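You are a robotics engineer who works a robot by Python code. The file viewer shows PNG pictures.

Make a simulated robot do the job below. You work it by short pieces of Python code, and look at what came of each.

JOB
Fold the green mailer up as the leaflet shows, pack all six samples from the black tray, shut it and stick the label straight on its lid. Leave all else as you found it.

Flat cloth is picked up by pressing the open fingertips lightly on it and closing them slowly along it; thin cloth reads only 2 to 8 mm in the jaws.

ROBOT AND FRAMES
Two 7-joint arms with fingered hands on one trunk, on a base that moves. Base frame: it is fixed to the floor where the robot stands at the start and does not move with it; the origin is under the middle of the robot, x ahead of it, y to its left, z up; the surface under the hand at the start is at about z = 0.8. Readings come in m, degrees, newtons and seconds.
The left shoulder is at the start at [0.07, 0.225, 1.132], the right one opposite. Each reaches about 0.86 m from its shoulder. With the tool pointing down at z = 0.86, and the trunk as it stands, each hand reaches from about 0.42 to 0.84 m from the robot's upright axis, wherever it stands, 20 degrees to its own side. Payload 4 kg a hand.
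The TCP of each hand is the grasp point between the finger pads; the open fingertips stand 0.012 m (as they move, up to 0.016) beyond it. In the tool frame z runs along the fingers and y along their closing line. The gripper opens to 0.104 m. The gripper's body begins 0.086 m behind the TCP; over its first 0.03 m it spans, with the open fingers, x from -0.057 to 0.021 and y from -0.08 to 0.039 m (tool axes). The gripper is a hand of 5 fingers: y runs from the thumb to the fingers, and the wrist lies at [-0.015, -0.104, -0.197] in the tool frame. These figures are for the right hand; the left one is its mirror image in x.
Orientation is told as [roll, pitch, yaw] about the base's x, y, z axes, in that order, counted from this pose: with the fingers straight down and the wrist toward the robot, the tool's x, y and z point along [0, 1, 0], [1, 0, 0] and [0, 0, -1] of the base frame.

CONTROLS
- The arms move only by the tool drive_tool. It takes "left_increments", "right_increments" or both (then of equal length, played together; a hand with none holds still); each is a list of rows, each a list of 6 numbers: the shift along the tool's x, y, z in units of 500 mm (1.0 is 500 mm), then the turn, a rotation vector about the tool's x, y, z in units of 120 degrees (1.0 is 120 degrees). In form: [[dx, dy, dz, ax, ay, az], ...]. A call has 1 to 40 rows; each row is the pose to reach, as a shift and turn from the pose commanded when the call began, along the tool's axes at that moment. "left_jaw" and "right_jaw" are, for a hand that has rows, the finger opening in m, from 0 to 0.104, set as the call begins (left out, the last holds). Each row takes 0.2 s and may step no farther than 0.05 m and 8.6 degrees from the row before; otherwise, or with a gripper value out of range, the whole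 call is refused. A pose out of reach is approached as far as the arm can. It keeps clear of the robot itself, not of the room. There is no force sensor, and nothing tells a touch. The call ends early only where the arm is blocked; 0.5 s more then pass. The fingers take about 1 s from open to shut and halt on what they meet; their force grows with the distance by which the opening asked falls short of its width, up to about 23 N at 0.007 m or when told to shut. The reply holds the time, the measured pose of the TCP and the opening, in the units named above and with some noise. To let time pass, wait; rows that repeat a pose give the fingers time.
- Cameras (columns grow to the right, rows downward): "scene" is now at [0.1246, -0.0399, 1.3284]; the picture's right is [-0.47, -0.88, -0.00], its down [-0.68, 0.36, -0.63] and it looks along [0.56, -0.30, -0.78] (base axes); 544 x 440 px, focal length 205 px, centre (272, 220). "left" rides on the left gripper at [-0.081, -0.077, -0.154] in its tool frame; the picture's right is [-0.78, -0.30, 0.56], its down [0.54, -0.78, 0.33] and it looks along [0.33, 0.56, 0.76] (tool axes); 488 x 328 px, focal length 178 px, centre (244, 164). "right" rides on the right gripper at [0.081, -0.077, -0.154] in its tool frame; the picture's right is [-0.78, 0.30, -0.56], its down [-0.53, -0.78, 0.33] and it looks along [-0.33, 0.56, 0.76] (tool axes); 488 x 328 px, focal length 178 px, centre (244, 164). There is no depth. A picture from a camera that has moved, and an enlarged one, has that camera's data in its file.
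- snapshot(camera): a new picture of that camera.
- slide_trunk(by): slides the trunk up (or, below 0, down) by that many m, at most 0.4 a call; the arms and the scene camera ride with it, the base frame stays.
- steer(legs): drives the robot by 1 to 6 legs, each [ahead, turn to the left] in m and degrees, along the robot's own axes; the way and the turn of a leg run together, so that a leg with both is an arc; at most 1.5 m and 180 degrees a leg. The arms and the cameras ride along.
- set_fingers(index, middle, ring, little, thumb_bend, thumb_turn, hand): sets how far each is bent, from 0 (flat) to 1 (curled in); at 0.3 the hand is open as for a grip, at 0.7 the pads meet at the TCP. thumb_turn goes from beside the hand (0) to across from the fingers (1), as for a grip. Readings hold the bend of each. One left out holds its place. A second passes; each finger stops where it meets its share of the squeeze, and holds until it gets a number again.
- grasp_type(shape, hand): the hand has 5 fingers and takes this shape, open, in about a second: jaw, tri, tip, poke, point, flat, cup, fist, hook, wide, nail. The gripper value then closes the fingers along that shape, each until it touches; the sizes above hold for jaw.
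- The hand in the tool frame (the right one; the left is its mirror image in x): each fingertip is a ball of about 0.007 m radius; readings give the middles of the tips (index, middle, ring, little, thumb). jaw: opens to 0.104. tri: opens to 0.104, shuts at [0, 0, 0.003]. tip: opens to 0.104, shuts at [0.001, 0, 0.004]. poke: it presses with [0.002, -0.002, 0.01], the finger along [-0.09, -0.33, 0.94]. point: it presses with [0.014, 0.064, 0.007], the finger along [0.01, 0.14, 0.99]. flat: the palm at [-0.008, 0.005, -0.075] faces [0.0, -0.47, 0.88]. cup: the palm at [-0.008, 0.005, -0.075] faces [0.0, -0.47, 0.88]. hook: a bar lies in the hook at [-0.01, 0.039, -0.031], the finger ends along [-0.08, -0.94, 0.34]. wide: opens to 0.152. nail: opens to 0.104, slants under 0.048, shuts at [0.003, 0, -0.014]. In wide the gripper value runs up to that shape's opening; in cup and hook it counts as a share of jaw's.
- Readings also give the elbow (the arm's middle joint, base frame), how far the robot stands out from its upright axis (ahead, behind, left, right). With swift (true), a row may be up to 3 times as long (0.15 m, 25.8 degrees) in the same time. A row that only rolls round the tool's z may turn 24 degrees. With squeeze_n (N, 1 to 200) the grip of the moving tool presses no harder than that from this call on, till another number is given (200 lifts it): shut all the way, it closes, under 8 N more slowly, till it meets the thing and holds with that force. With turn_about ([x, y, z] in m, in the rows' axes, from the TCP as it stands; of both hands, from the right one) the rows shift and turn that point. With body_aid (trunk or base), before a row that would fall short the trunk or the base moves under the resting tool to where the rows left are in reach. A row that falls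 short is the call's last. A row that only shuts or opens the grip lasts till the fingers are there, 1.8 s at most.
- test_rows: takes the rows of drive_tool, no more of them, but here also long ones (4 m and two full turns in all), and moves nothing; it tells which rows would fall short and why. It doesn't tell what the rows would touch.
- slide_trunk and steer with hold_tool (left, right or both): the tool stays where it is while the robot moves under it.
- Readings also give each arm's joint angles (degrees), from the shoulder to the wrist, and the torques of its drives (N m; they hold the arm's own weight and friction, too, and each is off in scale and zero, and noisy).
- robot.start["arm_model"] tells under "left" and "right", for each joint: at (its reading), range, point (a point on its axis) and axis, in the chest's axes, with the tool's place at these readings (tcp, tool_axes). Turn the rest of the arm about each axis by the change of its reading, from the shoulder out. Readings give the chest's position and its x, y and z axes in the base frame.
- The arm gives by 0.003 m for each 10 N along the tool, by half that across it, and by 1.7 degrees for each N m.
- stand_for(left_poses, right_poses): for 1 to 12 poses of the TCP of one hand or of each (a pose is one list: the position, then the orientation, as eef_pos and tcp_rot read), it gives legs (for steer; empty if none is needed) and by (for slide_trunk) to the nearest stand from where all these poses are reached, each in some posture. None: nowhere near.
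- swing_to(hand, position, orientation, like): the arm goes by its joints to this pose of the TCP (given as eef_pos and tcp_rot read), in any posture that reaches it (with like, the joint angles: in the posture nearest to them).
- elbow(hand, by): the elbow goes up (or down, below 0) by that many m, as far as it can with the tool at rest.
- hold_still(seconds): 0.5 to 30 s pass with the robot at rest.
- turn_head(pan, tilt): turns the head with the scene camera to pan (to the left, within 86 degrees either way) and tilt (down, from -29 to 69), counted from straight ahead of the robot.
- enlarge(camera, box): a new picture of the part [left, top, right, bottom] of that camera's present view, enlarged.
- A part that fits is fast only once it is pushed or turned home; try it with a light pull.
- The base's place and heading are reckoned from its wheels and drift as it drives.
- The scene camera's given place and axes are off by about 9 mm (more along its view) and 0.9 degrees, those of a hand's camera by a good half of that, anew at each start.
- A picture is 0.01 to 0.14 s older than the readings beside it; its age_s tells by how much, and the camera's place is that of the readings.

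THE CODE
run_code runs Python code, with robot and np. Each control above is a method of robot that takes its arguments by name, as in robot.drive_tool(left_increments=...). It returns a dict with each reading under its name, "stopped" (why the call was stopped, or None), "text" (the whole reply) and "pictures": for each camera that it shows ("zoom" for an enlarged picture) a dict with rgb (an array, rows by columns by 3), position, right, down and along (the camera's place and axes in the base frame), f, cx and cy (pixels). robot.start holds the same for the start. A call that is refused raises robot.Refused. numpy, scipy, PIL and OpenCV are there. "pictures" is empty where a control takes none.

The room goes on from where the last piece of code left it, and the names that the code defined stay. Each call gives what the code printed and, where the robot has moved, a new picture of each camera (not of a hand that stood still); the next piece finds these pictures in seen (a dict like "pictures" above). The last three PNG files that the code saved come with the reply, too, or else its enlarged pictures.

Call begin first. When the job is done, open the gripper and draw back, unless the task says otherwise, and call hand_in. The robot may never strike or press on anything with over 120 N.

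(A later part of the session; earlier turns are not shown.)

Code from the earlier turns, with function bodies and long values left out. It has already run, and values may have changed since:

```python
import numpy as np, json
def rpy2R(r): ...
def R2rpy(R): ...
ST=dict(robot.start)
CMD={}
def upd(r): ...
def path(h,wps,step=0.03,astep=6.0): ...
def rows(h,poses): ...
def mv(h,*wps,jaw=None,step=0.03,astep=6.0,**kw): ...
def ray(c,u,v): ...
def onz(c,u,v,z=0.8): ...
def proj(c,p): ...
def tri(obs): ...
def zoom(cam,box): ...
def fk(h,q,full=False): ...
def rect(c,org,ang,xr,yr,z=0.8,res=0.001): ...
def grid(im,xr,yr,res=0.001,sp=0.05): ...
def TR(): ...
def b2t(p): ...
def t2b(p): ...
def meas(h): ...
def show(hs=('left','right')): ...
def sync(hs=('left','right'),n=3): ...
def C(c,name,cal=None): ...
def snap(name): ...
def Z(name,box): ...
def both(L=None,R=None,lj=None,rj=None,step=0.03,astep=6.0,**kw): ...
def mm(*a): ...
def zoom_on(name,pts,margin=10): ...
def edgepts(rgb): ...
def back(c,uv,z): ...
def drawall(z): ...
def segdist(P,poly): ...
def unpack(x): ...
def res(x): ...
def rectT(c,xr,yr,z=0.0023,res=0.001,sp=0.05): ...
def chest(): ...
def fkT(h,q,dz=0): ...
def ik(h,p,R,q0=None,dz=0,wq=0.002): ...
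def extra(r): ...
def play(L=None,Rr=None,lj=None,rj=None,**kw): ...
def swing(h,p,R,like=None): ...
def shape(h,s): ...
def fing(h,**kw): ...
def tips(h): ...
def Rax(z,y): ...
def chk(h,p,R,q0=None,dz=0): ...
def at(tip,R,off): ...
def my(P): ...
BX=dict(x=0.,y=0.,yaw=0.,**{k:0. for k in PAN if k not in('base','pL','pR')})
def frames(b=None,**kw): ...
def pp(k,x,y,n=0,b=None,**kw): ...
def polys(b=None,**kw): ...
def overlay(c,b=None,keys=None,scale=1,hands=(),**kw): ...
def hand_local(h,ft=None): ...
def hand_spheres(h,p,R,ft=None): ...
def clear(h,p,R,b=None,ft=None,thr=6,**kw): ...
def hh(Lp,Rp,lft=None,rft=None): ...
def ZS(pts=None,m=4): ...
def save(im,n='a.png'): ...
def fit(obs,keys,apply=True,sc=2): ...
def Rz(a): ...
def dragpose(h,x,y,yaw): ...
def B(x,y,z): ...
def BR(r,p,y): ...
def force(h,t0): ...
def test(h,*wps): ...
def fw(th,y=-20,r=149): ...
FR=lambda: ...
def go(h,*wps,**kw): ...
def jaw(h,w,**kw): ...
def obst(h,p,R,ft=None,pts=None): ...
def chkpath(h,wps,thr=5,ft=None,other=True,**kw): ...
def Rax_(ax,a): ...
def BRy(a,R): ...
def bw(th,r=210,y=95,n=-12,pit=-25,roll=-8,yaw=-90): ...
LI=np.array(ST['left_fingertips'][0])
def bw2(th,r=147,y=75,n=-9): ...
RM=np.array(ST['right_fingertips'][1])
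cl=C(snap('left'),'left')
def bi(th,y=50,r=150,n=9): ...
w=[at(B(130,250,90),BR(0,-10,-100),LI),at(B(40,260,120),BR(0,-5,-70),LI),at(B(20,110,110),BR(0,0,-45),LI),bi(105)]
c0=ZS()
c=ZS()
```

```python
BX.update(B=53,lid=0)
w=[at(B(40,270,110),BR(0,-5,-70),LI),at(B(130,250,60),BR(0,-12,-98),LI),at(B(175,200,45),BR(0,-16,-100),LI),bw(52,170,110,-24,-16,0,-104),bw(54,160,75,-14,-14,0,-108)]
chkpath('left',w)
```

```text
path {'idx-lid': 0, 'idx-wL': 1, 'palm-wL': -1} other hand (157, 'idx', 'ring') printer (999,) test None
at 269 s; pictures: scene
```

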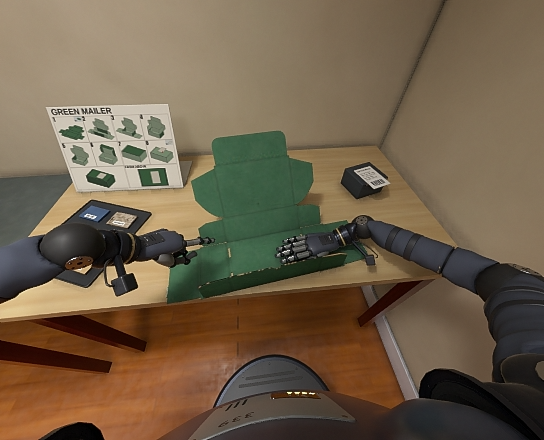

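```python
go('left',*w[:3]);sync(('left',),2)
go('left',*w[2:],bw(58,160,75,-12,-14,0,-108),bw2(68),bw2(76,y=60),bw2(82,y=42),*[bw2(t,y=25) for t in(90,97,104,110,115,119,122,124,125.5,126.5)],step=0.012,astep=3)
upd(robot.hold_still(seconds=0.5));print((tips('left')[0]-pp('B',147,25,-9,B=126.5))*1000)
go('left',*[bw2(t,y=25) for t in range(121,85,-6)],bw2(78,y=50),bw2(72,y=80,n=-14),step=0.012,astep=3)
upd(robot.hold_still(seconds=1))
BX['B']=88
c=ZS();save(overlay(c,scale=2),'b.png');cl=C(snap('left'),'left');save(overlay(cl,scale=2),'a.png')
```

```text
left [134.6 335.5  -2.7] [ -0.  -16.4 -92.3] w 0.0446 err [ 0.6 -1.8 -0.6] [-0.4  0.  -0.2] J [  70   31  -80   26  135  -87 -107] elb [-140  443  244]
left [ 41.6 151.   20.1] [ -0.6 -10.  -95.4] w 0.0475 err [ 2.1  1.2 -1.4] [0.1 0.6 0.6] J [ 74  40 -91  83 124 -54 -71] elb [-157  483  266]
[ 1.94190176 -4.1499288   5.82352675]
left [ 97.4 211.6  20.2] [ -0.2  -9.9 -96. ] w 0.0449 err [ 0.3 -1.7 -1.4] [0.1 0.2 0.1] J [ 73  36 -86  64 128 -67 -84] elb [-149  468  261]
at 284 s; pictures: scene, left, b.png, a.png
```

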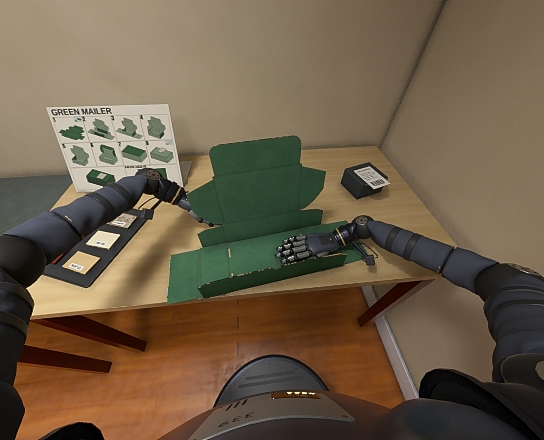

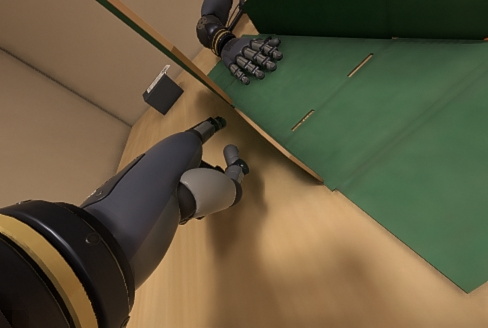

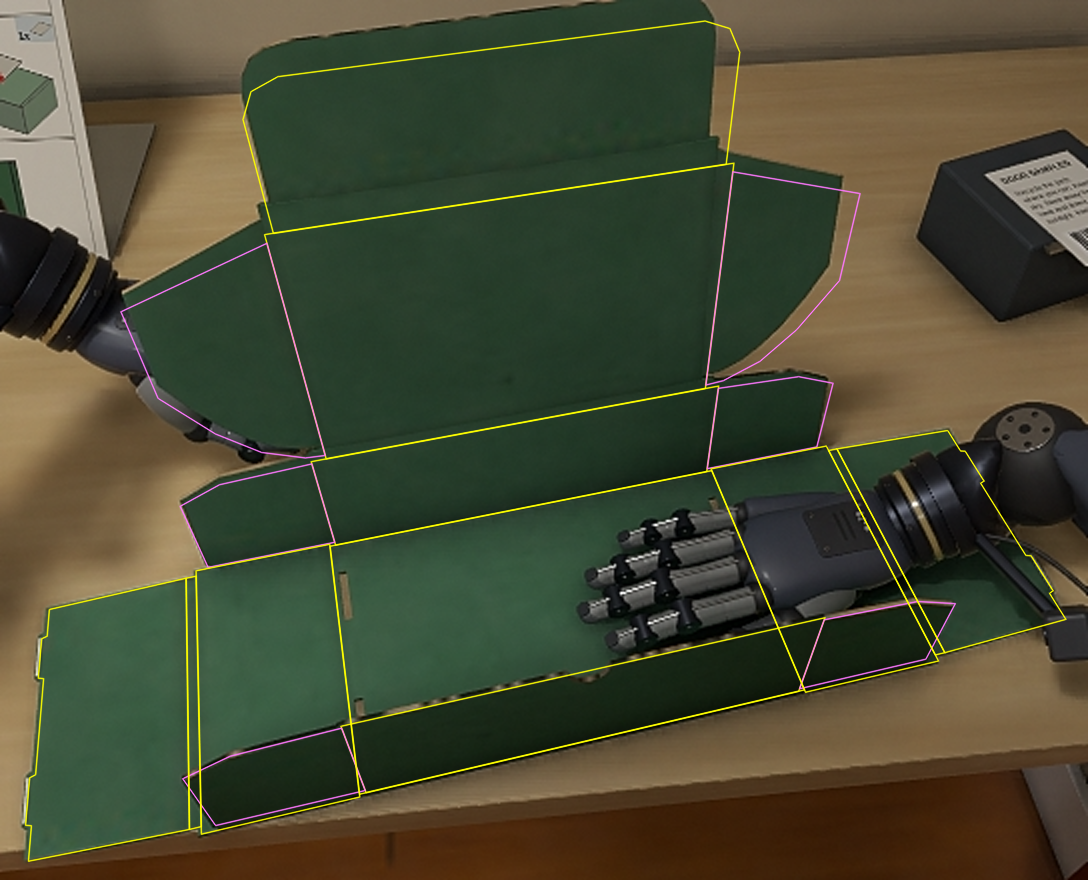

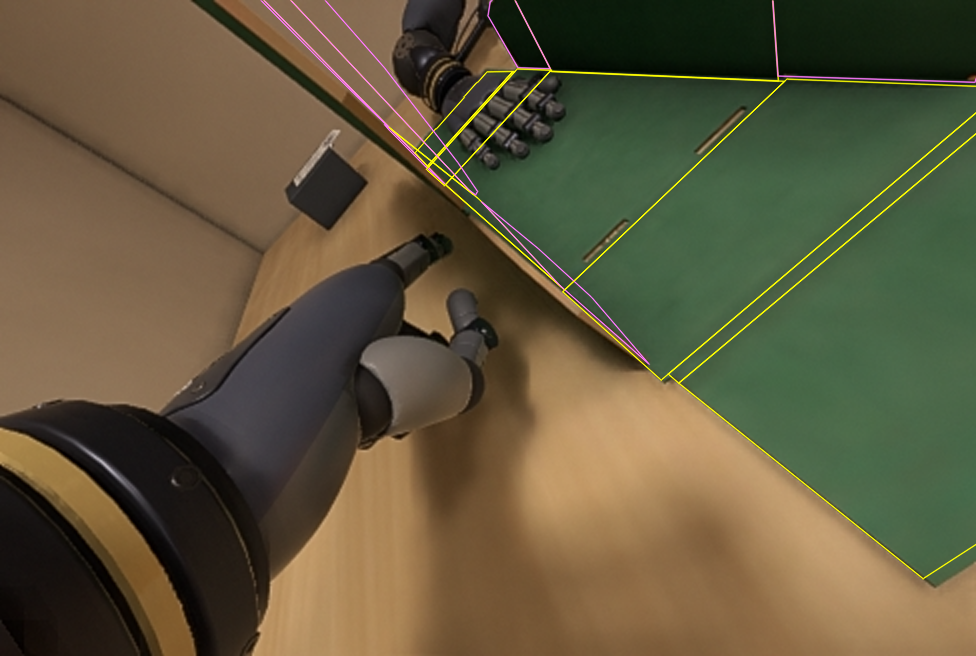

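```python
go('left',bw2(78,y=50),*[bw2(t,y=25) for t in(88,97,104,110,116,121,125,128,129.5,130.5)],step=0.012,astep=3)
upd(robot.hold_still(seconds=0.5));print((tips('left')[0]-pp('B',147,25,-9,B=130.5))*1000)
go('left',*[bw2(t,y=25) for t in range(124,85,-6)],bw2(78,y=50),bw2(72,y=80,n=-14),step=0.012,astep=3)
upd(robot.hold_still(seconds=1))
c=ZS();save(overlay(c,scale=2),'b.png');cl=C(snap('left'),'left');save(overlay(cl,scale=2),'a.png')
```

```text
left [ 36.5 149.7  15.6] [ -0.5 -10.1 -95.4] w 0.0468 err [ 0.9  0.4 -3.6] [-0.1  0.5  0.6] J [ 73  40 -91  84 124 -53 -71] elb [-158  480  264]
[ 1.34561117 -4.96712047  6.66573534]
left [ 96.7 213.1  20.3] [ -0.3 -10.  -95.9] w 0.0444 err [-0.4 -0.3 -1.3] [0.  0.3 0.2] J [ 73  37 -86  64 129 -67 -84] elb [-151  469  262]
at 292 s; pictures: scene, b.png, a.png
```

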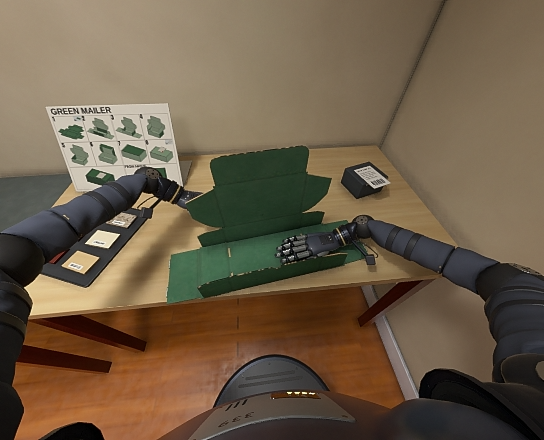

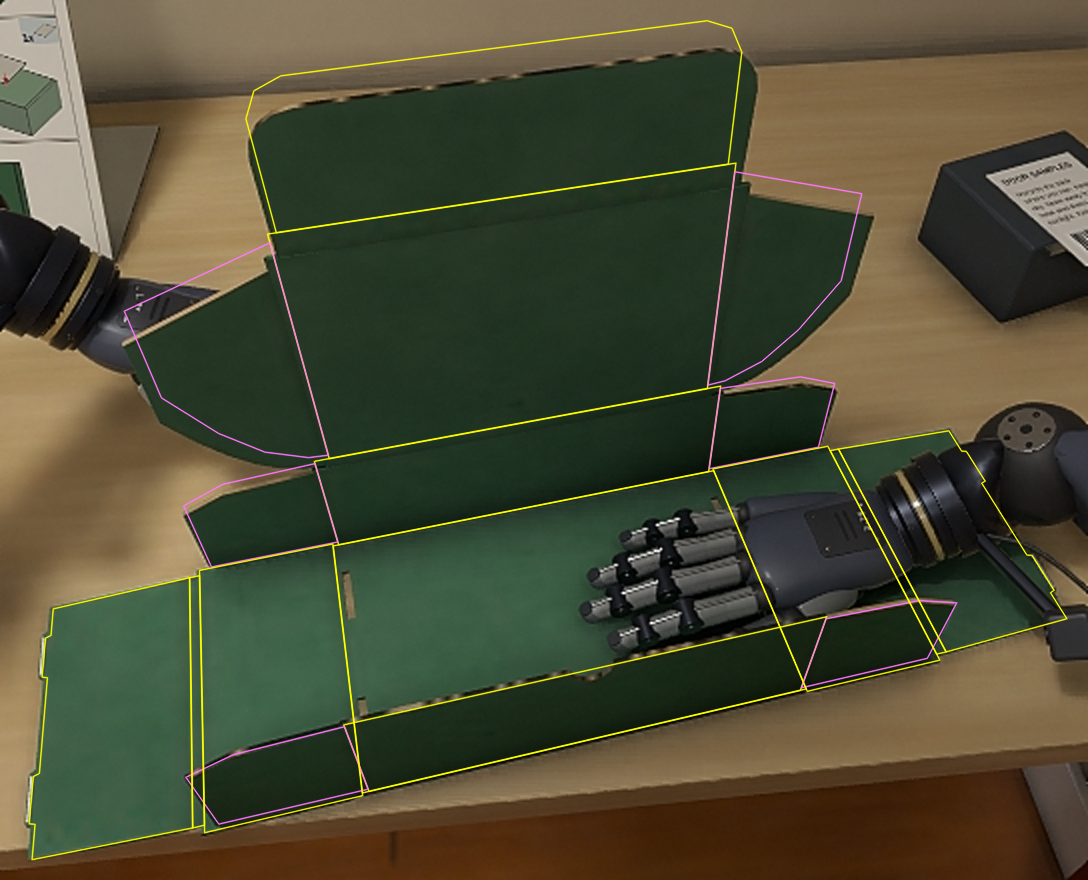

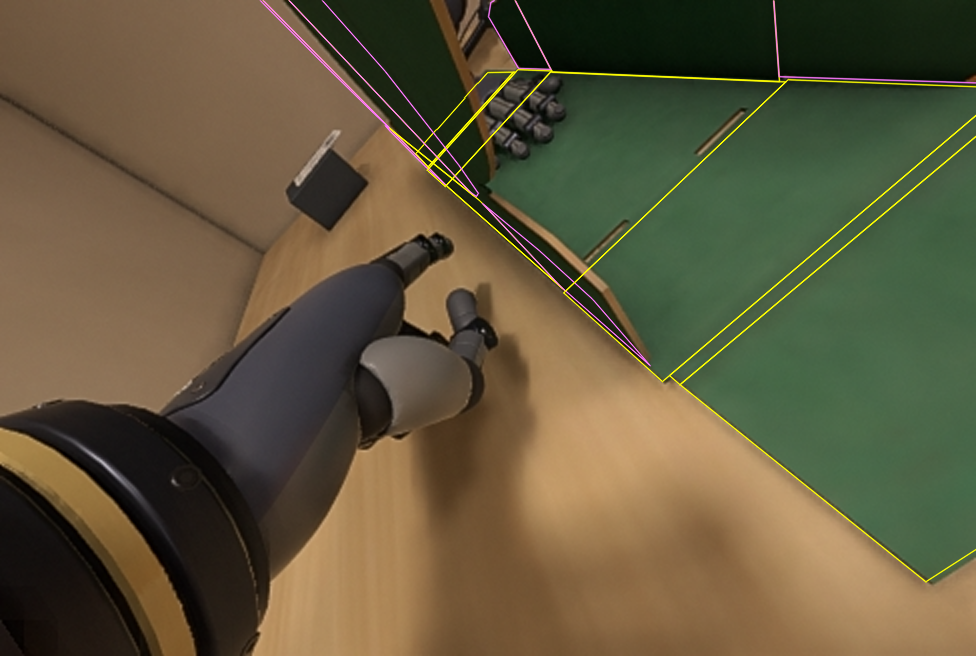

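```python
BX.update(B=92,lid=2)
LI=np.array(ST['left_fingertips'][0])
def ear(k,ph,h=32,lev=62,n=-9,pit=-10,yaw=None):
    sx=1 if k[1]=='B' else -1; sy=1 if k[2]=='L' else -1
    if yaw is None: yaw=np.interp(ph,[0,40,90,130],[-112,-100,-80,-65]) if sx>0 else np.interp(ph,[0,40,90,130],[-55,-65,-85,-100])
    off=LI if sy>0 else RI
    return at(pp(k,sx*(81+h),sy*(122.5+lev),n,**{k:ph}),BR(0,pit,yaw*sy),off)
for k in('eBL','eFL'):
    for ph in(-15,0,20,45,70,90,110,132):
        P=ear(k,ph);kw={k:max(ph,0)}
        if k=='eFL':kw['eBL']=92
        q,e=ik('left',*P);print(k,ph,clear('left',*P,thr=8,**kw),hh(P,meas('right'))[0],q.round().astype(int),round(e,1))
```

```text
eBL -15 {} 215 [  71   40  -86   53  131  -81 -102] 0.0
eBL 0 {'idx-eBL': 1} 213 [  70   43  -86   59  131  -78 -100] 0.0
eBL 20 {'idx-eBL': 1} 204 [ 68  52 -86  73 130 -69 -93] 0.0
eBL 45 {'idx-eBL': 1} 185 [ 67  60 -88  88 128 -56 -83] 0.0
eBL 70 {'idx-eBL': 1} 161 [ 67  66 -92 102 122 -42 -69] 0.0
eBL 90 {'idx-eBL': 1} 140 [ 68  67 -95 111 109 -31 -51] 0.0
eBL 110 {'idx-eBL': 1} 119 [ 59  67 -87 117  85 -28 -24] 0.0
eBL 132 {'idx-eBL': 1} 101 [ 48  63 -76 121  61 -33   1] 0.0
eFL -15 {} 208 [  92   93 -144  141   17  -13   37] 16.2
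eFL 0 {'idx-eFL': 1} 206 [  95   92 -144  141   20  -16   35] 8.7
eFL 20 {'idx-eFL': 1} 198 [ 54  89 -98 138  42 -16  15] 0.0
eFL 45 {'idx-eFL': 1} 182 [ 56  84 -93 130  77 -19 -19] 0.0
eFL 70 {'idx-eFL': 1} 159 [ 65  76 -96 121 101 -26 -44] 0.0
eFL 90 {'idx-eFL': 1} 138 [ 67  69 -95 115 110 -33 -55] 0.0
eFL 110 {'idx-eFL': 1} 117 [ 68  63 -94 109 115 -39 -62] 0.0
eFL 132 {'idx-eFL': 1} 96 [ 68  57 -93 105 117 -44 -66] 0.0
at 292 s; pictures: none, as the robot has not moved
```

```python
k='eBL'
w=[at(B(110,150,50),BR(0,-10,-106),LI),ear(k,-15)];chkpath('left',w);go('left',*w);sync(('left',),2)
go('left',ear(k,-15),*[ear(k,ph,pit=-10+min(10,max(0,ph)/9)) for ph in list(range(-5,121,9))+[125,128,130]],step=0.012,astep=4)
upd(robot.hold_still(seconds=0.5));print((tips('left')[0]-pp(k,113,184.5,-9,eBL=130))*1000)
BXR=lambda:[B(-100,220,0),B(-100,-220,0),B(100,220,120),B(100,-220,120)]
c0=ZS(BXR());save(overlay(c0,scale=2,eBL=130),'a.png')
go('left',*[ear(k,ph,pit=0) for ph in(120,110,100,90,80)],at(B(0,175,70),BR(0,0,-80),LI),step=0.012,astep=4)
upd(robot.hold_still(seconds=0.5))
BX[k]=90
c=ZS(BXR());save(overlay(c,scale=2),'b.png');cl=C(snap('left'),'left');save(overlay(cl,scale=2),'c.png')
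```

```text
path {} other hand (151, 'idx', 'ring') printer (999,) test None
left [ 81.5 307.7  -5. ] [-1.00e-01 -9.90e+00 -1.04e+02] w 0.0444 err [-2.1  0.9 -1.8] [0.1 0.1 0.1] J [  70   40  -84   53  130  -80 -102] elb [-165  484  258]
left [-50.7 206.5  11.2] [  0.    0.  -57.4] w 0.0474 err [ 3.8 -1.2  1.3] [ 0.   0.  -0.3] J [  75   60 -100  122   65  -39   10] elb [-241  563  293]
[ 0.60818037 -0.98667222 -2.62106673]
left [-67.7 297.   49.6] [ -0.1   0.  -72.4] w 0.0443 err [1.8 0.5 1. ] [-0.   0.1 -0.3] J [ 80  75 -98 119 102 -45 -39] elb [-309  599  324]
at 306 s; pictures: scene, right, left, a.png, b.png, c.png
```

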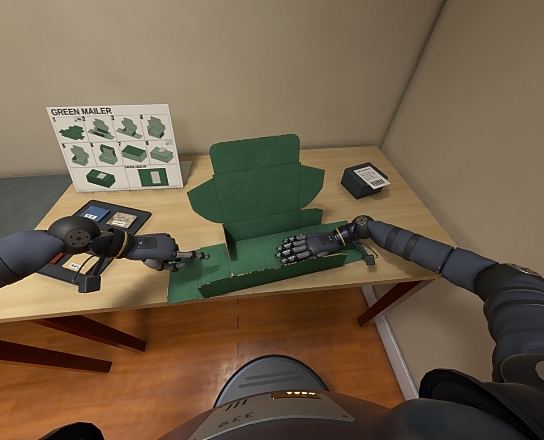

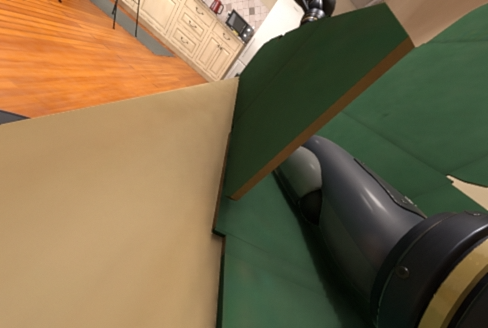

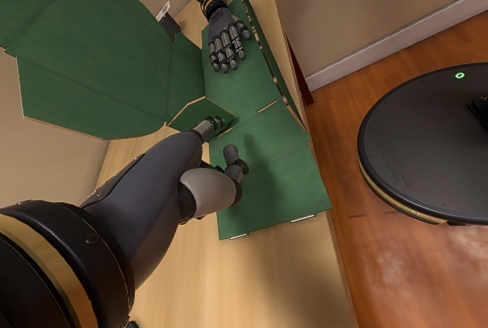

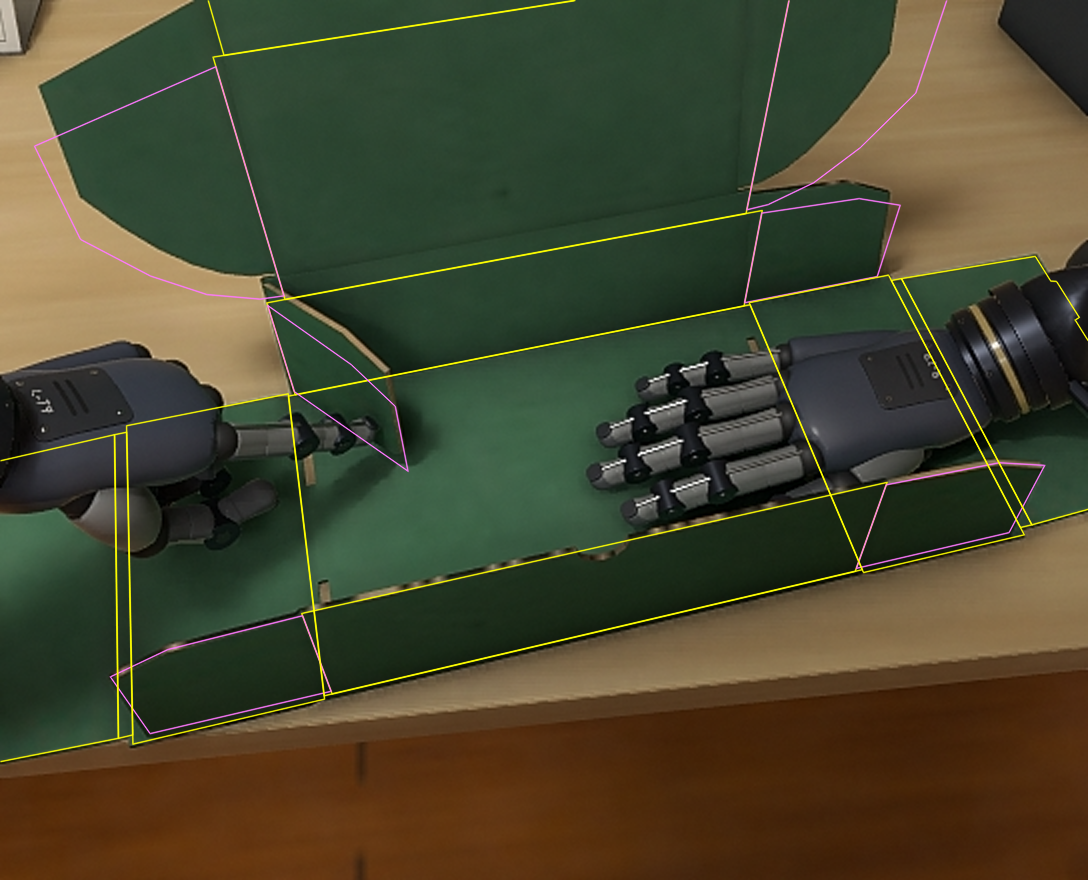

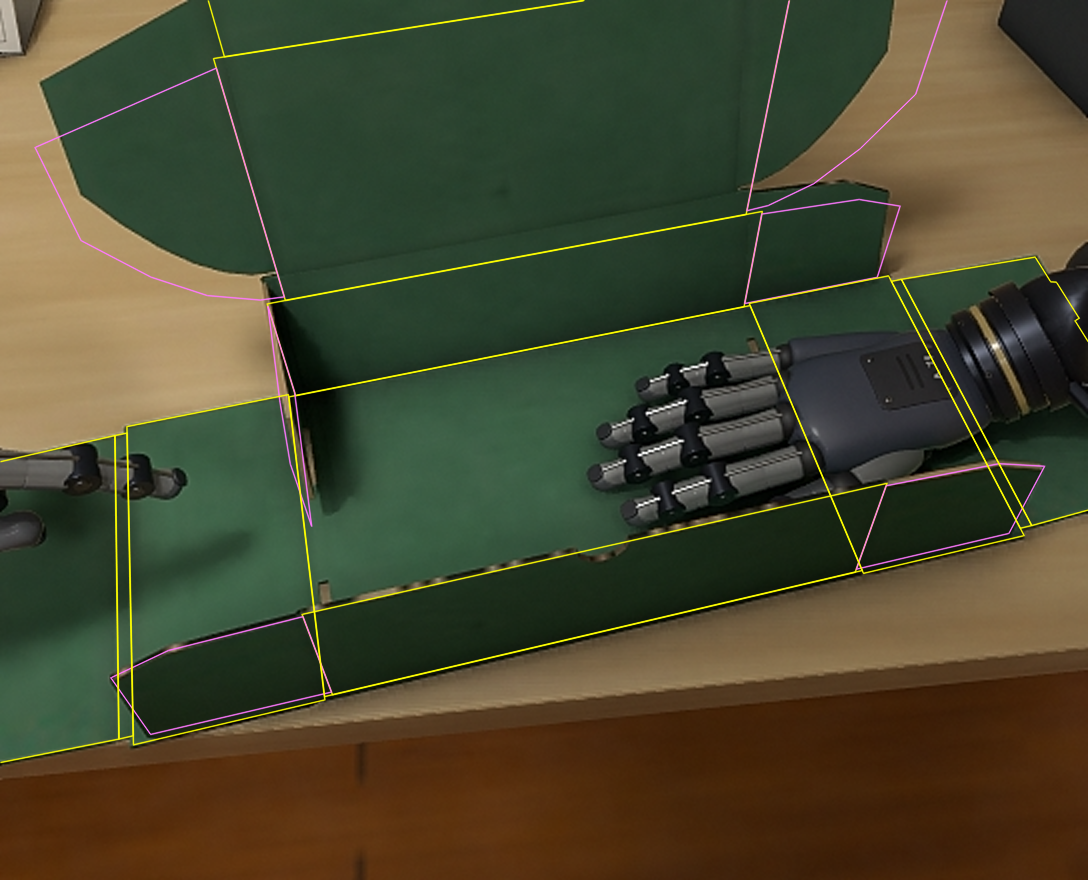

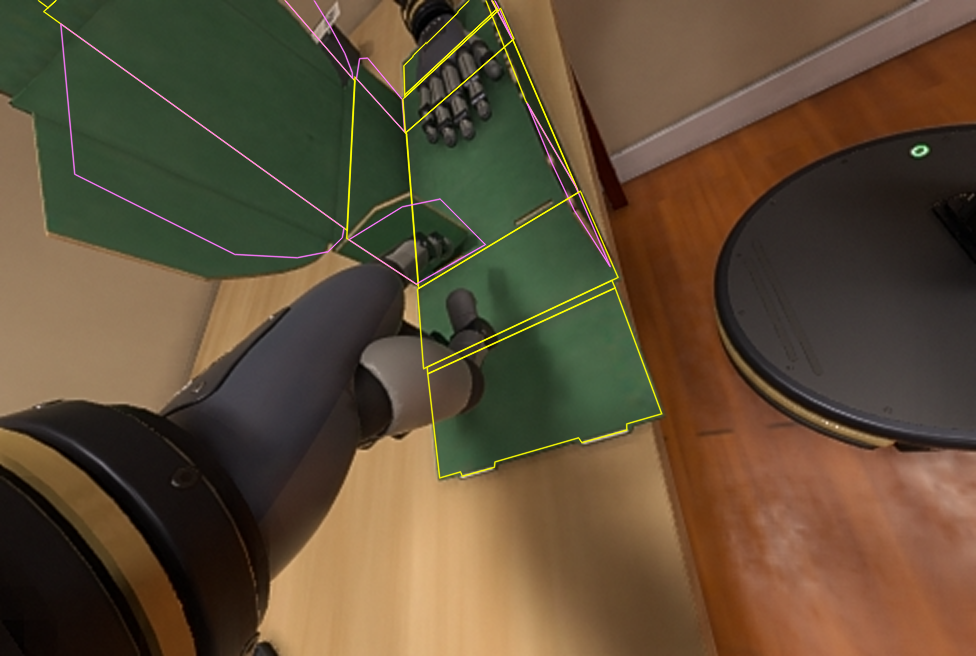

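```python
fit([(c,'wL',290,187.5,41,82),(c,'eBR',145,-200,889,190),(c,'B',162,122,265,276),(c,'eBL',84,200,314,497),(cl,'eBL',145,200,411,195),(cl,'eBL',84,200,472,240),(cl,'wL',290,187.5,48,232)],['B','lid','eBL'])
k='eFL'
def earF_(k,ph): return ear(k,ph,pit=3,yaw=np.interp(ph,[0,40,90,130],[-72,-76,-88,-100]))
for ph in(-18,0,20,45,70,90,110,130):
    P=earF_(k,ph);q,e=ik('left',*P);print(k,ph,clear('left',*P,thr=8,**{k:max(ph,0)}),q.round().astype(int),round(e,1))
w=[at(B(-30,240,80),BR(0,3,-78),LI),at(B(-105,235,60),BR(0,3,-74),LI),earF_(k,-18)];chkpath('left',w)
```

```text
{'B': 79.2, 'lid': 4.0, 'eBL': 91.5} res [-2.0, -2.0, 1.0, -1.0, 1.0, 2.0, -2.0, 6.0, -3.0, -1.0, -1.0, -8.0, 2.0, -1.0]
eFL -18 {} [ 110   84 -144  141   68  -34   -7] 2.4
eFL 0 {'idx-eFL': 1} [  73   86 -104  138   73  -38  -12] 0.0
eFL 20 {'idx-eFL': 1} [  75   83 -103  133   80  -39  -19] 0.0
eFL 45 {'idx-eFL': 1} [  77   77 -102  127   86  -41  -25] 0.0
eFL 70 {'idx-eFL': 1} [  78   70 -101  121   93  -43  -33] 0.0
eFL 90 {'idx-eFL': 1} [  79   65 -100  117   97  -45  -37] 0.0
eFL 110 {'idx-eFL': 1} [  79   59 -100  113  100  -47  -43] 0.0
eFL 130 {'idx-eFL': 1} [ 79  54 -99 110 102 -49 -47] 0.0
path {} other hand (198, 'idx', 'mid') printer (999,) test None
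at 306 s; pictures: scene
```

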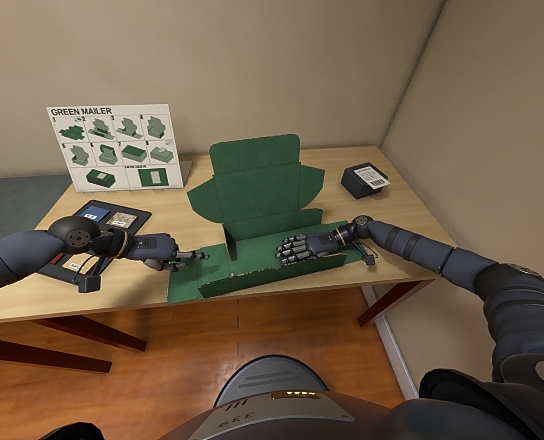

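```python
def earF_(k,ph,h=21): return ear(k,ph,h=h,pit=3,yaw=np.interp(ph,[0,40,90,130],[-72,-76,-88,-100]))
go('left',*w[:2],earF_(k,-15));sync(('left',),2)
go('left',earF_(k,-15),*[earF_(k,ph) for ph in list(range(-5,121,9))+[125,128,130]],step=0.012,astep=4)
upd(robot.hold_still(seconds=0.5));print((tips('left')[0]-pp(k,-102,184.5,-9,eFL=130))*1000)
c0=ZS(BXR());save(overlay(c0,scale=2,eFL=130),'a.png')
go('left',*[earF_(k,ph) for ph in(120,110,100,90,80)],at(B(0,185,70),BR(0,0,-80),LI),step=0.012,astep=4)
upd(robot.hold_still(seconds=0.5))
BX[k]=90
c=ZS(BXR());save(overlay(c,scale=2),'b.png');cl=C(snap('left'),'left');save(overlay(cl,scale=2),'c.png')
```

```text
left [-186.4  285.8    9.1] [ -0.1   3.3 -64.4] w 0.0443 err [1.4 1.3 3.2] [ 0.2  0.2 -0.3] J [  70   86 -102  140   69  -38  -10] elb [-377  611  318]
left [-52.  209.6   3.5] [  0.1   2.5 -91.6] w 0.0469 err [ 0.6 -0.3 -1.8] [-0.5 -0.1  0.5] J [  79   54 -101  109  103  -47  -48] elb [-212  542  296]
[ 1.44845491  0.54243703 -2.42451979]
left [-72.1 306.2  47.1] [  0.   -0.1 -71.8] w 0.0443 err [-1.2 -0.3 -1.5] [-0.1 -0.   0.3] J [  83   76 -100  119  104  -45  -41] elb [-321  601  322]
at 319 s; pictures: scene, right, left, a.png, b.png, c.png
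```

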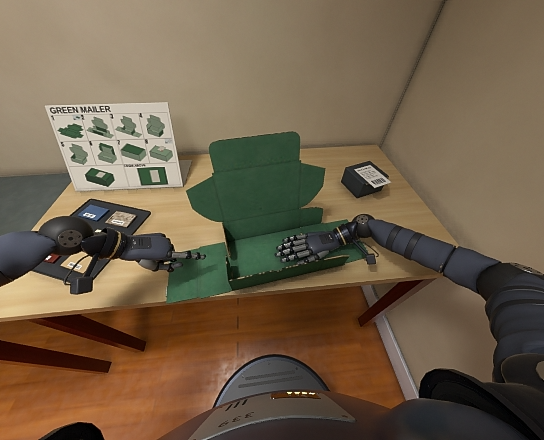

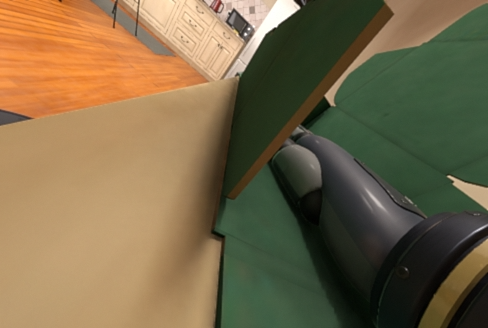

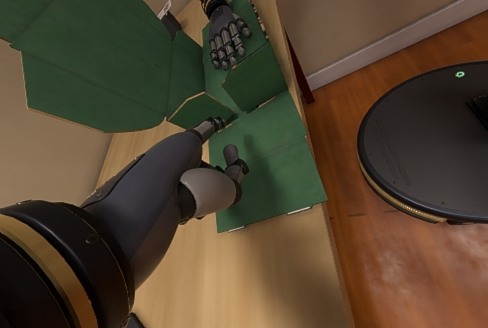

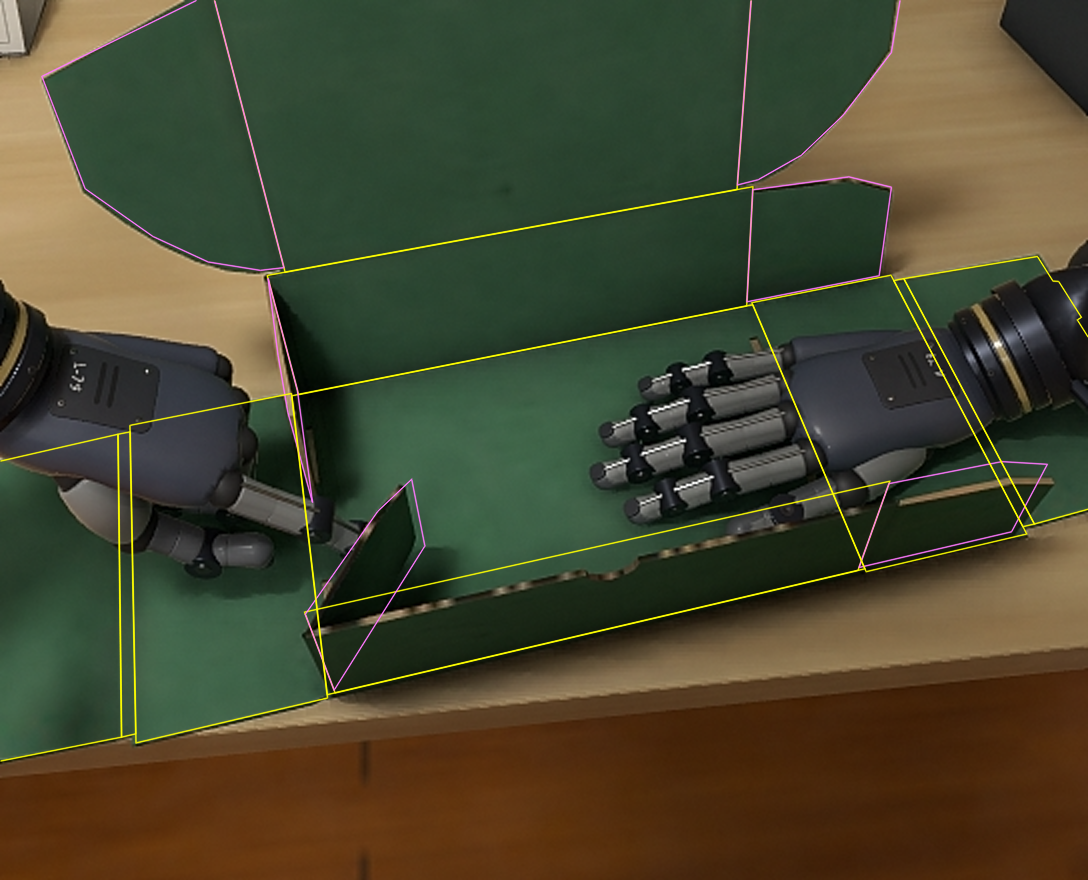

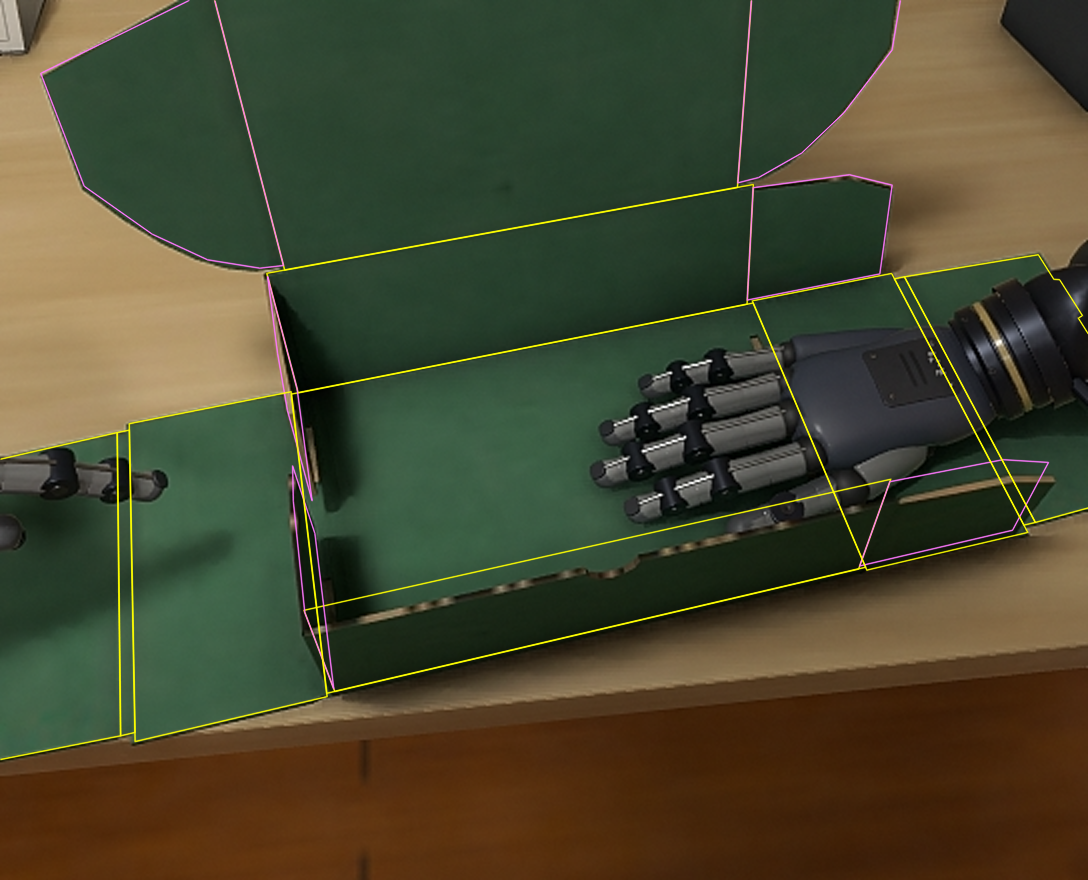

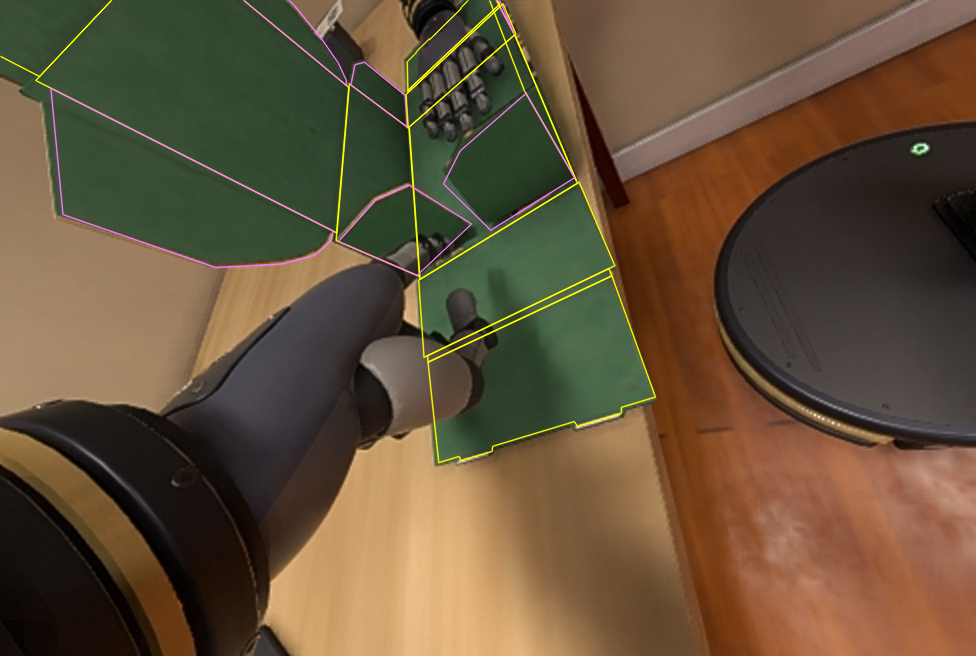

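```python
fit([(c,'eFR',-145,-200,1053,481),(c,'F',-162,122,304,634),(c,'F',-162,-122,901,498),(cl,'eFL',-145,200,449,165),(cl,'eFL',-84,200,485,222)],['F','eFL'])
w=[at(B(60,250,70),BR(0,-5,-95),LI),at(B(135,200,60),BR(0,-10,-104),LI),bw2(70,y=85,n=-14)];chkpath('left',w);go('left',*w);sync(('left',),2)
go('left',*[bw2(t,y=75) for t in(74,80,85,88,91,93)],step=0.012)
upd(robot.hold_still(seconds=0.5));c0=ZS(BXR());save(overlay(c0,scale=2,B=92),'a.png')
go('left',bw2(85),bw2(78),bw2(70,y=85,n=-14),step=0.012)
upd(robot.hold_still(seconds=0.5));c=ZS(BXR());save(overlay(c,scale=2),'b.png')
```

```text
{'F': 82.7, 'eFL': 90.1} res [3.0, -3.0, 4.0, 0.0, -2.0, 2.0, -5.0, 1.0, -0.0, -0.0]
path {} other hand (147, 'idx', 'ring') printer (999,) test None
left [ 96.4 220.   20.9] [ -0.2 -10.2 -95.9] w 0.0448 err [-0.4  2.1 -0.3] [-0.2  0.2  0.2] J [ 77  38 -93  65 135 -65 -86] elb [-149  473  275]
left [ 67.4 200.   29.6] [  0.  -10.  -95.8] w 0.0447 err [-0.8 -3.8 -0.8] [0.  0.  0.3] J [ 78  41 -94  76 132 -60 -80] elb [-163  490  281]
left [ 96.9 216.1  21.5] [  0.   -9.9 -96. ] w 0.0442 err [ 0.1 -1.8  0.3] [ 0.1 -0.   0.1] J [ 77  38 -93  65 134 -64 -86] elb [-149  472  273]
at 327 s; pictures: scene, right, left, a.png, b.png
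```

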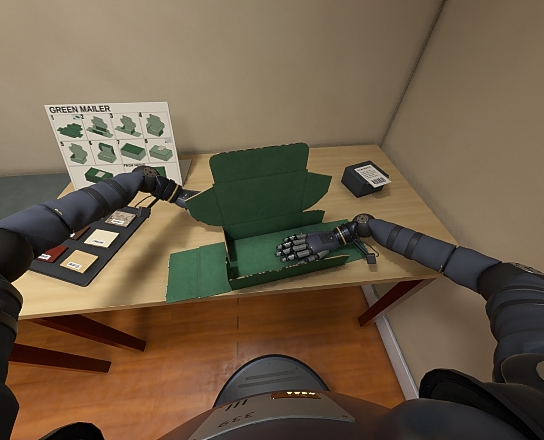

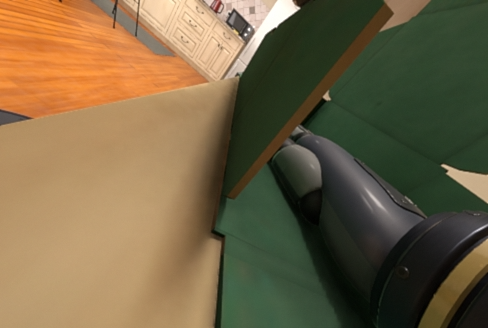

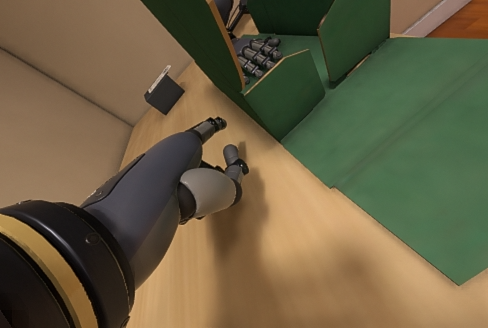

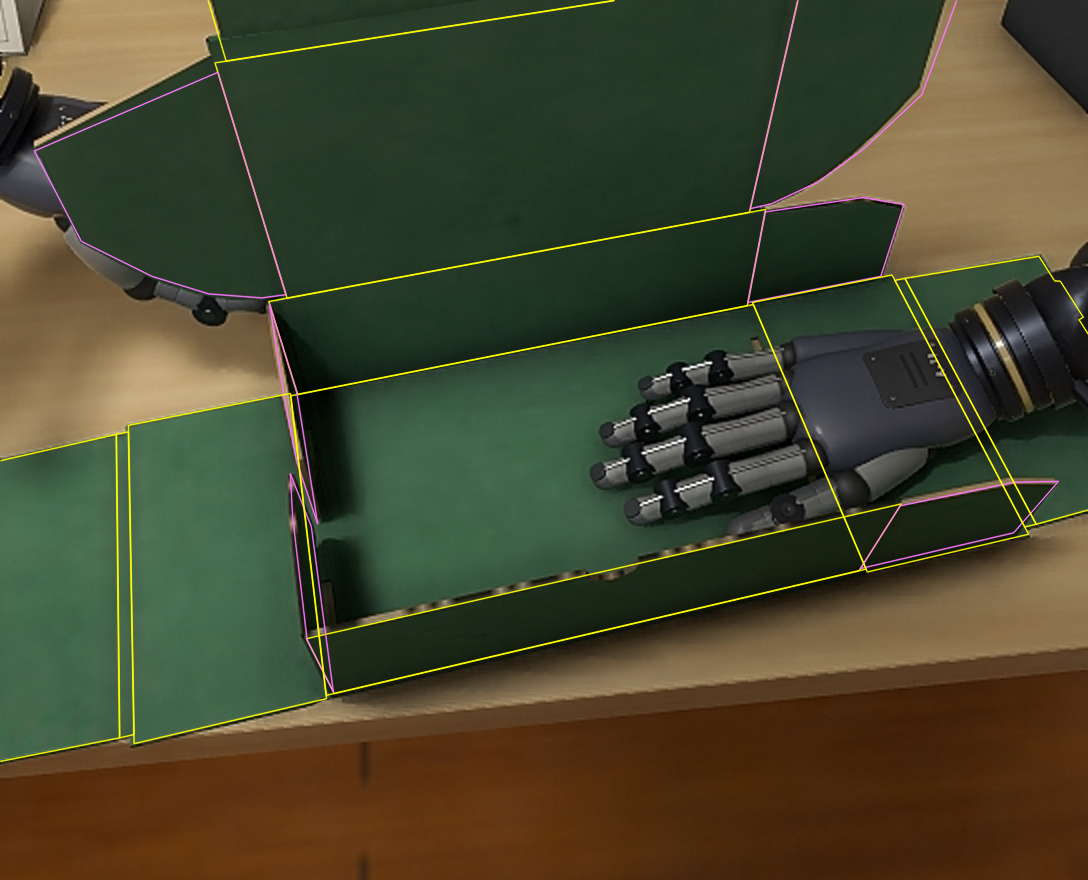

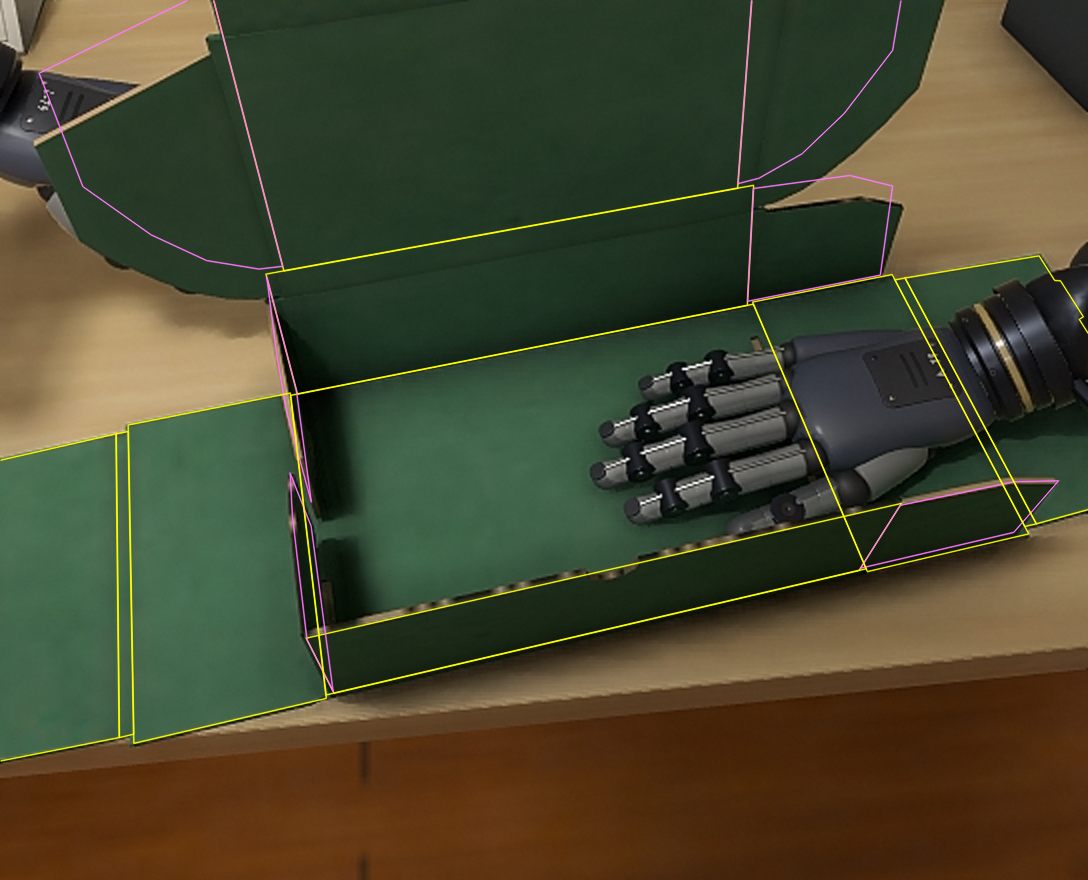

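```python
BX.update(B=91,lid=3)
p,R=CMD['right'];go('right',(p+mm(0,0,25),R),at(B(-10,-150,130),BR(0,-10,85),RM),at(B(0,-250,110),BR(0,-5,80),RM),step=0.02)
shape('right','point');fing('right',index=0.03,middle=0.98,ring=0.98,little=0.98,thumb_bend=0.99,thumb_turn=0.86);RI=np.array(ST['right_fingertips'][0]);print(RI)
w=[at(B(125,240,70),BR(0,-8,-100),LI),at(B(20,250,130),BR(0,0,-85),LI),(B(-10,150,140),BR(0,0,-88))];chkpath('left',w);go('left',*w)
shape('left','jaw');jaw('left',0.104)
w=[(B(-10,30,130),BR(0,0,-90)),(B(-10,30,25),BR(0,0,-90))];chkpath('left',w,thr=10);go('left',*w);sync(n=2);t0=np.array(ST['left_joint torques'])
go('left',(B(-10,30,3),BR(0,0,-90)),step=0.006);print((tips('left')[:,2]*1000).round(1),force('left',t0).round(1),ST['left_bend'])
```

```text
right [  -6.7 -317.9   85.2] [ 0.4 -5.4 87.8] w 0.0962 err [-0.7  0.9  1.8] [ 0.4  0.4 -0.1] J [ 61  73 -64  84 124 -80 -83] elb [-306 -475  296]
[ 0.0112  0.091  -0.0203]
path {} other hand (306, 'idx', 'idx') printer (999,) test None
left [-54.6 174.  138.8] [ -0.2   0.3 -79.9] w 0.0443 err [ 3.  -4.7 -1.2] [0.3 0.2 0.2] J [ 96  56 -97 120 105 -52 -21] elb [-214  550  353]
left w 0.095 [0.31, 0.3, 0.3, 0.31, 0.34, 0.97]
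path {} other hand (216, 'idx', 'idx') printer (999,) test None
left [-41.9  56.3  22.3] [ -0.2   0.  -82.2] w 0.095 err [-0.8 -3.6 -2.7] [-0.   0.2 -0.1] J [  84   32 -104  108   85  -39   -8] elb [-128  449  300]
left [-39.9  58.9  11.9] [  0.8  -1.3 -82.1] w 0.0947 err [ 1.2 -1.   8.9] [-1.2 -1.   0. ] J [  82   33 -104  107   83  -36   -9] elb [-130  452  291]
[11.2 10.4 13.7 31.8  9.3] [-0.2 -0.2 12.6] [0.31, 0.3, 0.3, 0.31, 0.34, 0.97]
at 346 s; pictures: scene, right, left
```

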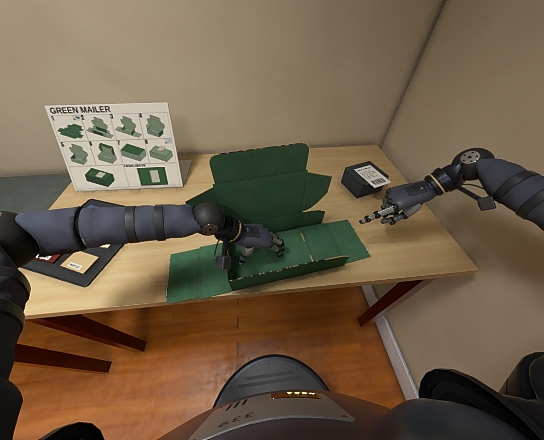

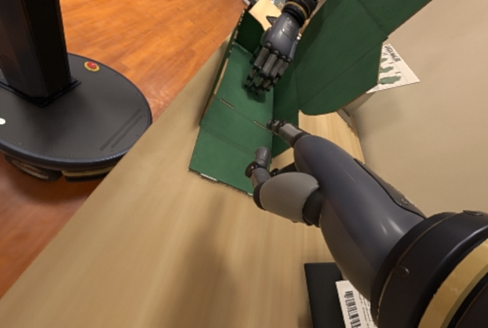

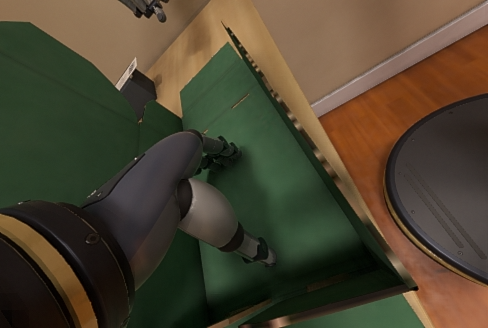

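```python
def earB_(k,ph,h=22): return ear(k,ph,h=h,pit=3,yaw=np.interp(ph,[0,40,90,130],[-96,-90,-78,-68]))
for k,f in(('eBR',earB_),('eFR',earF_)):
  q=None
  for ph in(-15,0,20,45,70,90,110,130):
    P=f(k,ph);q,e=ik('right',*P,q0=q);print(k,ph,clear('right',*P,thr=8,**{k:max(ph,0)}),obst('right',*P),hh(meas('left'),P)[0],q.round().astype(int),round(e,1),(fkT('right',q)[2][3]*1000).round())
k='eBR'
w=[at(B(60,-225,110),BR(0,3,88),RI),at(B(105,-215,60),BR(0,3,94),RI),earB_(k,-15)];chkpath('right',w)
```

```text
eBR -15 {} (64, 'wrist') 153 [ 73  34 -78  42 113 -86 -99] 0.0 [-134. -331.  260.]
eBR 0 {'idx-eBR': 1} (66, 'wrist') 151 [ 72  38 -78  49 113 -85 -97] 0.0 [-147. -351.  259.]
eBR 20 {'idx-eBR': 1} (74, 'wrist') 144 [ 70  45 -78  61 113 -80 -91] 0.0 [-174. -383.  258.]
eBR 45 {'idx-eBR': 0} (92, 'wrist') 129 [ 68  52 -78  74 113 -74 -82] 0.0 [-204. -412.  260.]
eBR 70 {'idx-eBR': 0} (122, 'wrist') 106 [ 66  58 -78  87 110 -67 -71] 0.0 [-229. -432.  264.]
eBR 90 {'idx-eBR': 0} (147, 'wrist') 85 [ 65  60 -79  94 107 -61 -62] 0.0 [-240. -440.  266.]
eBR 110 {'idx-eBR': 0} (169, 'wrist') 64 [ 65  61 -80 100 102 -56 -51] 0.0 [-243. -442.  266.]
eBR 130 {'idx-eBR': 0} (187, 'wrist') 45 [ 65  60 -81 103  97 -53 -40] 0.0 [-239. -439.  265.]
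eFR -15 {} (229, 'palm') 161 [ 54  86 -77 117 109 -50 -63] 0.0 [-369. -493.  316.]
eFR 0 {'idx-eFR': 0} (213, 'palm') 158 [ 55  84 -77 114 109 -52 -63] 0.0 [-359. -491.  310.]
eFR 20 {'idx-eFR': 0} (192, 'palm') 149 [ 56  79 -76 109 110 -56 -64] 0.0 [-337. -486.  298.]
eFR 45 {'idx-eFR': 0} (173, 'palm') 131 [ 59  73 -75 104 109 -60 -65] 0.0 [-307. -475.  284.]
eFR 70 {'idx-eFR': 0} (161, 'palm') 108 [ 62  66 -75  99 109 -65 -68] 0.0 [-272. -458.  271.]
eFR 90 {'idx-eFR': 0} (159, 'wrist') 87 [ 63  61 -75  97 108 -68 -69] 0.0 [-248. -444.  263.]
eFR 110 {'idx-eFR': 0} (163, 'wrist') 66 [ 64  57 -76  94 108 -71 -72] 0.0 [-226. -429.  257.]
eFR 130 {'idx-eFR': 0} (171, 'wrist') 47 [ 65  53 -77  94 108 -73 -74] 0.0 [-210. -415.  252.]
path {} other hand (153, 'lit', 'idx') printer (64, 'wrist') test None
at 348 s; pictures: scene
```

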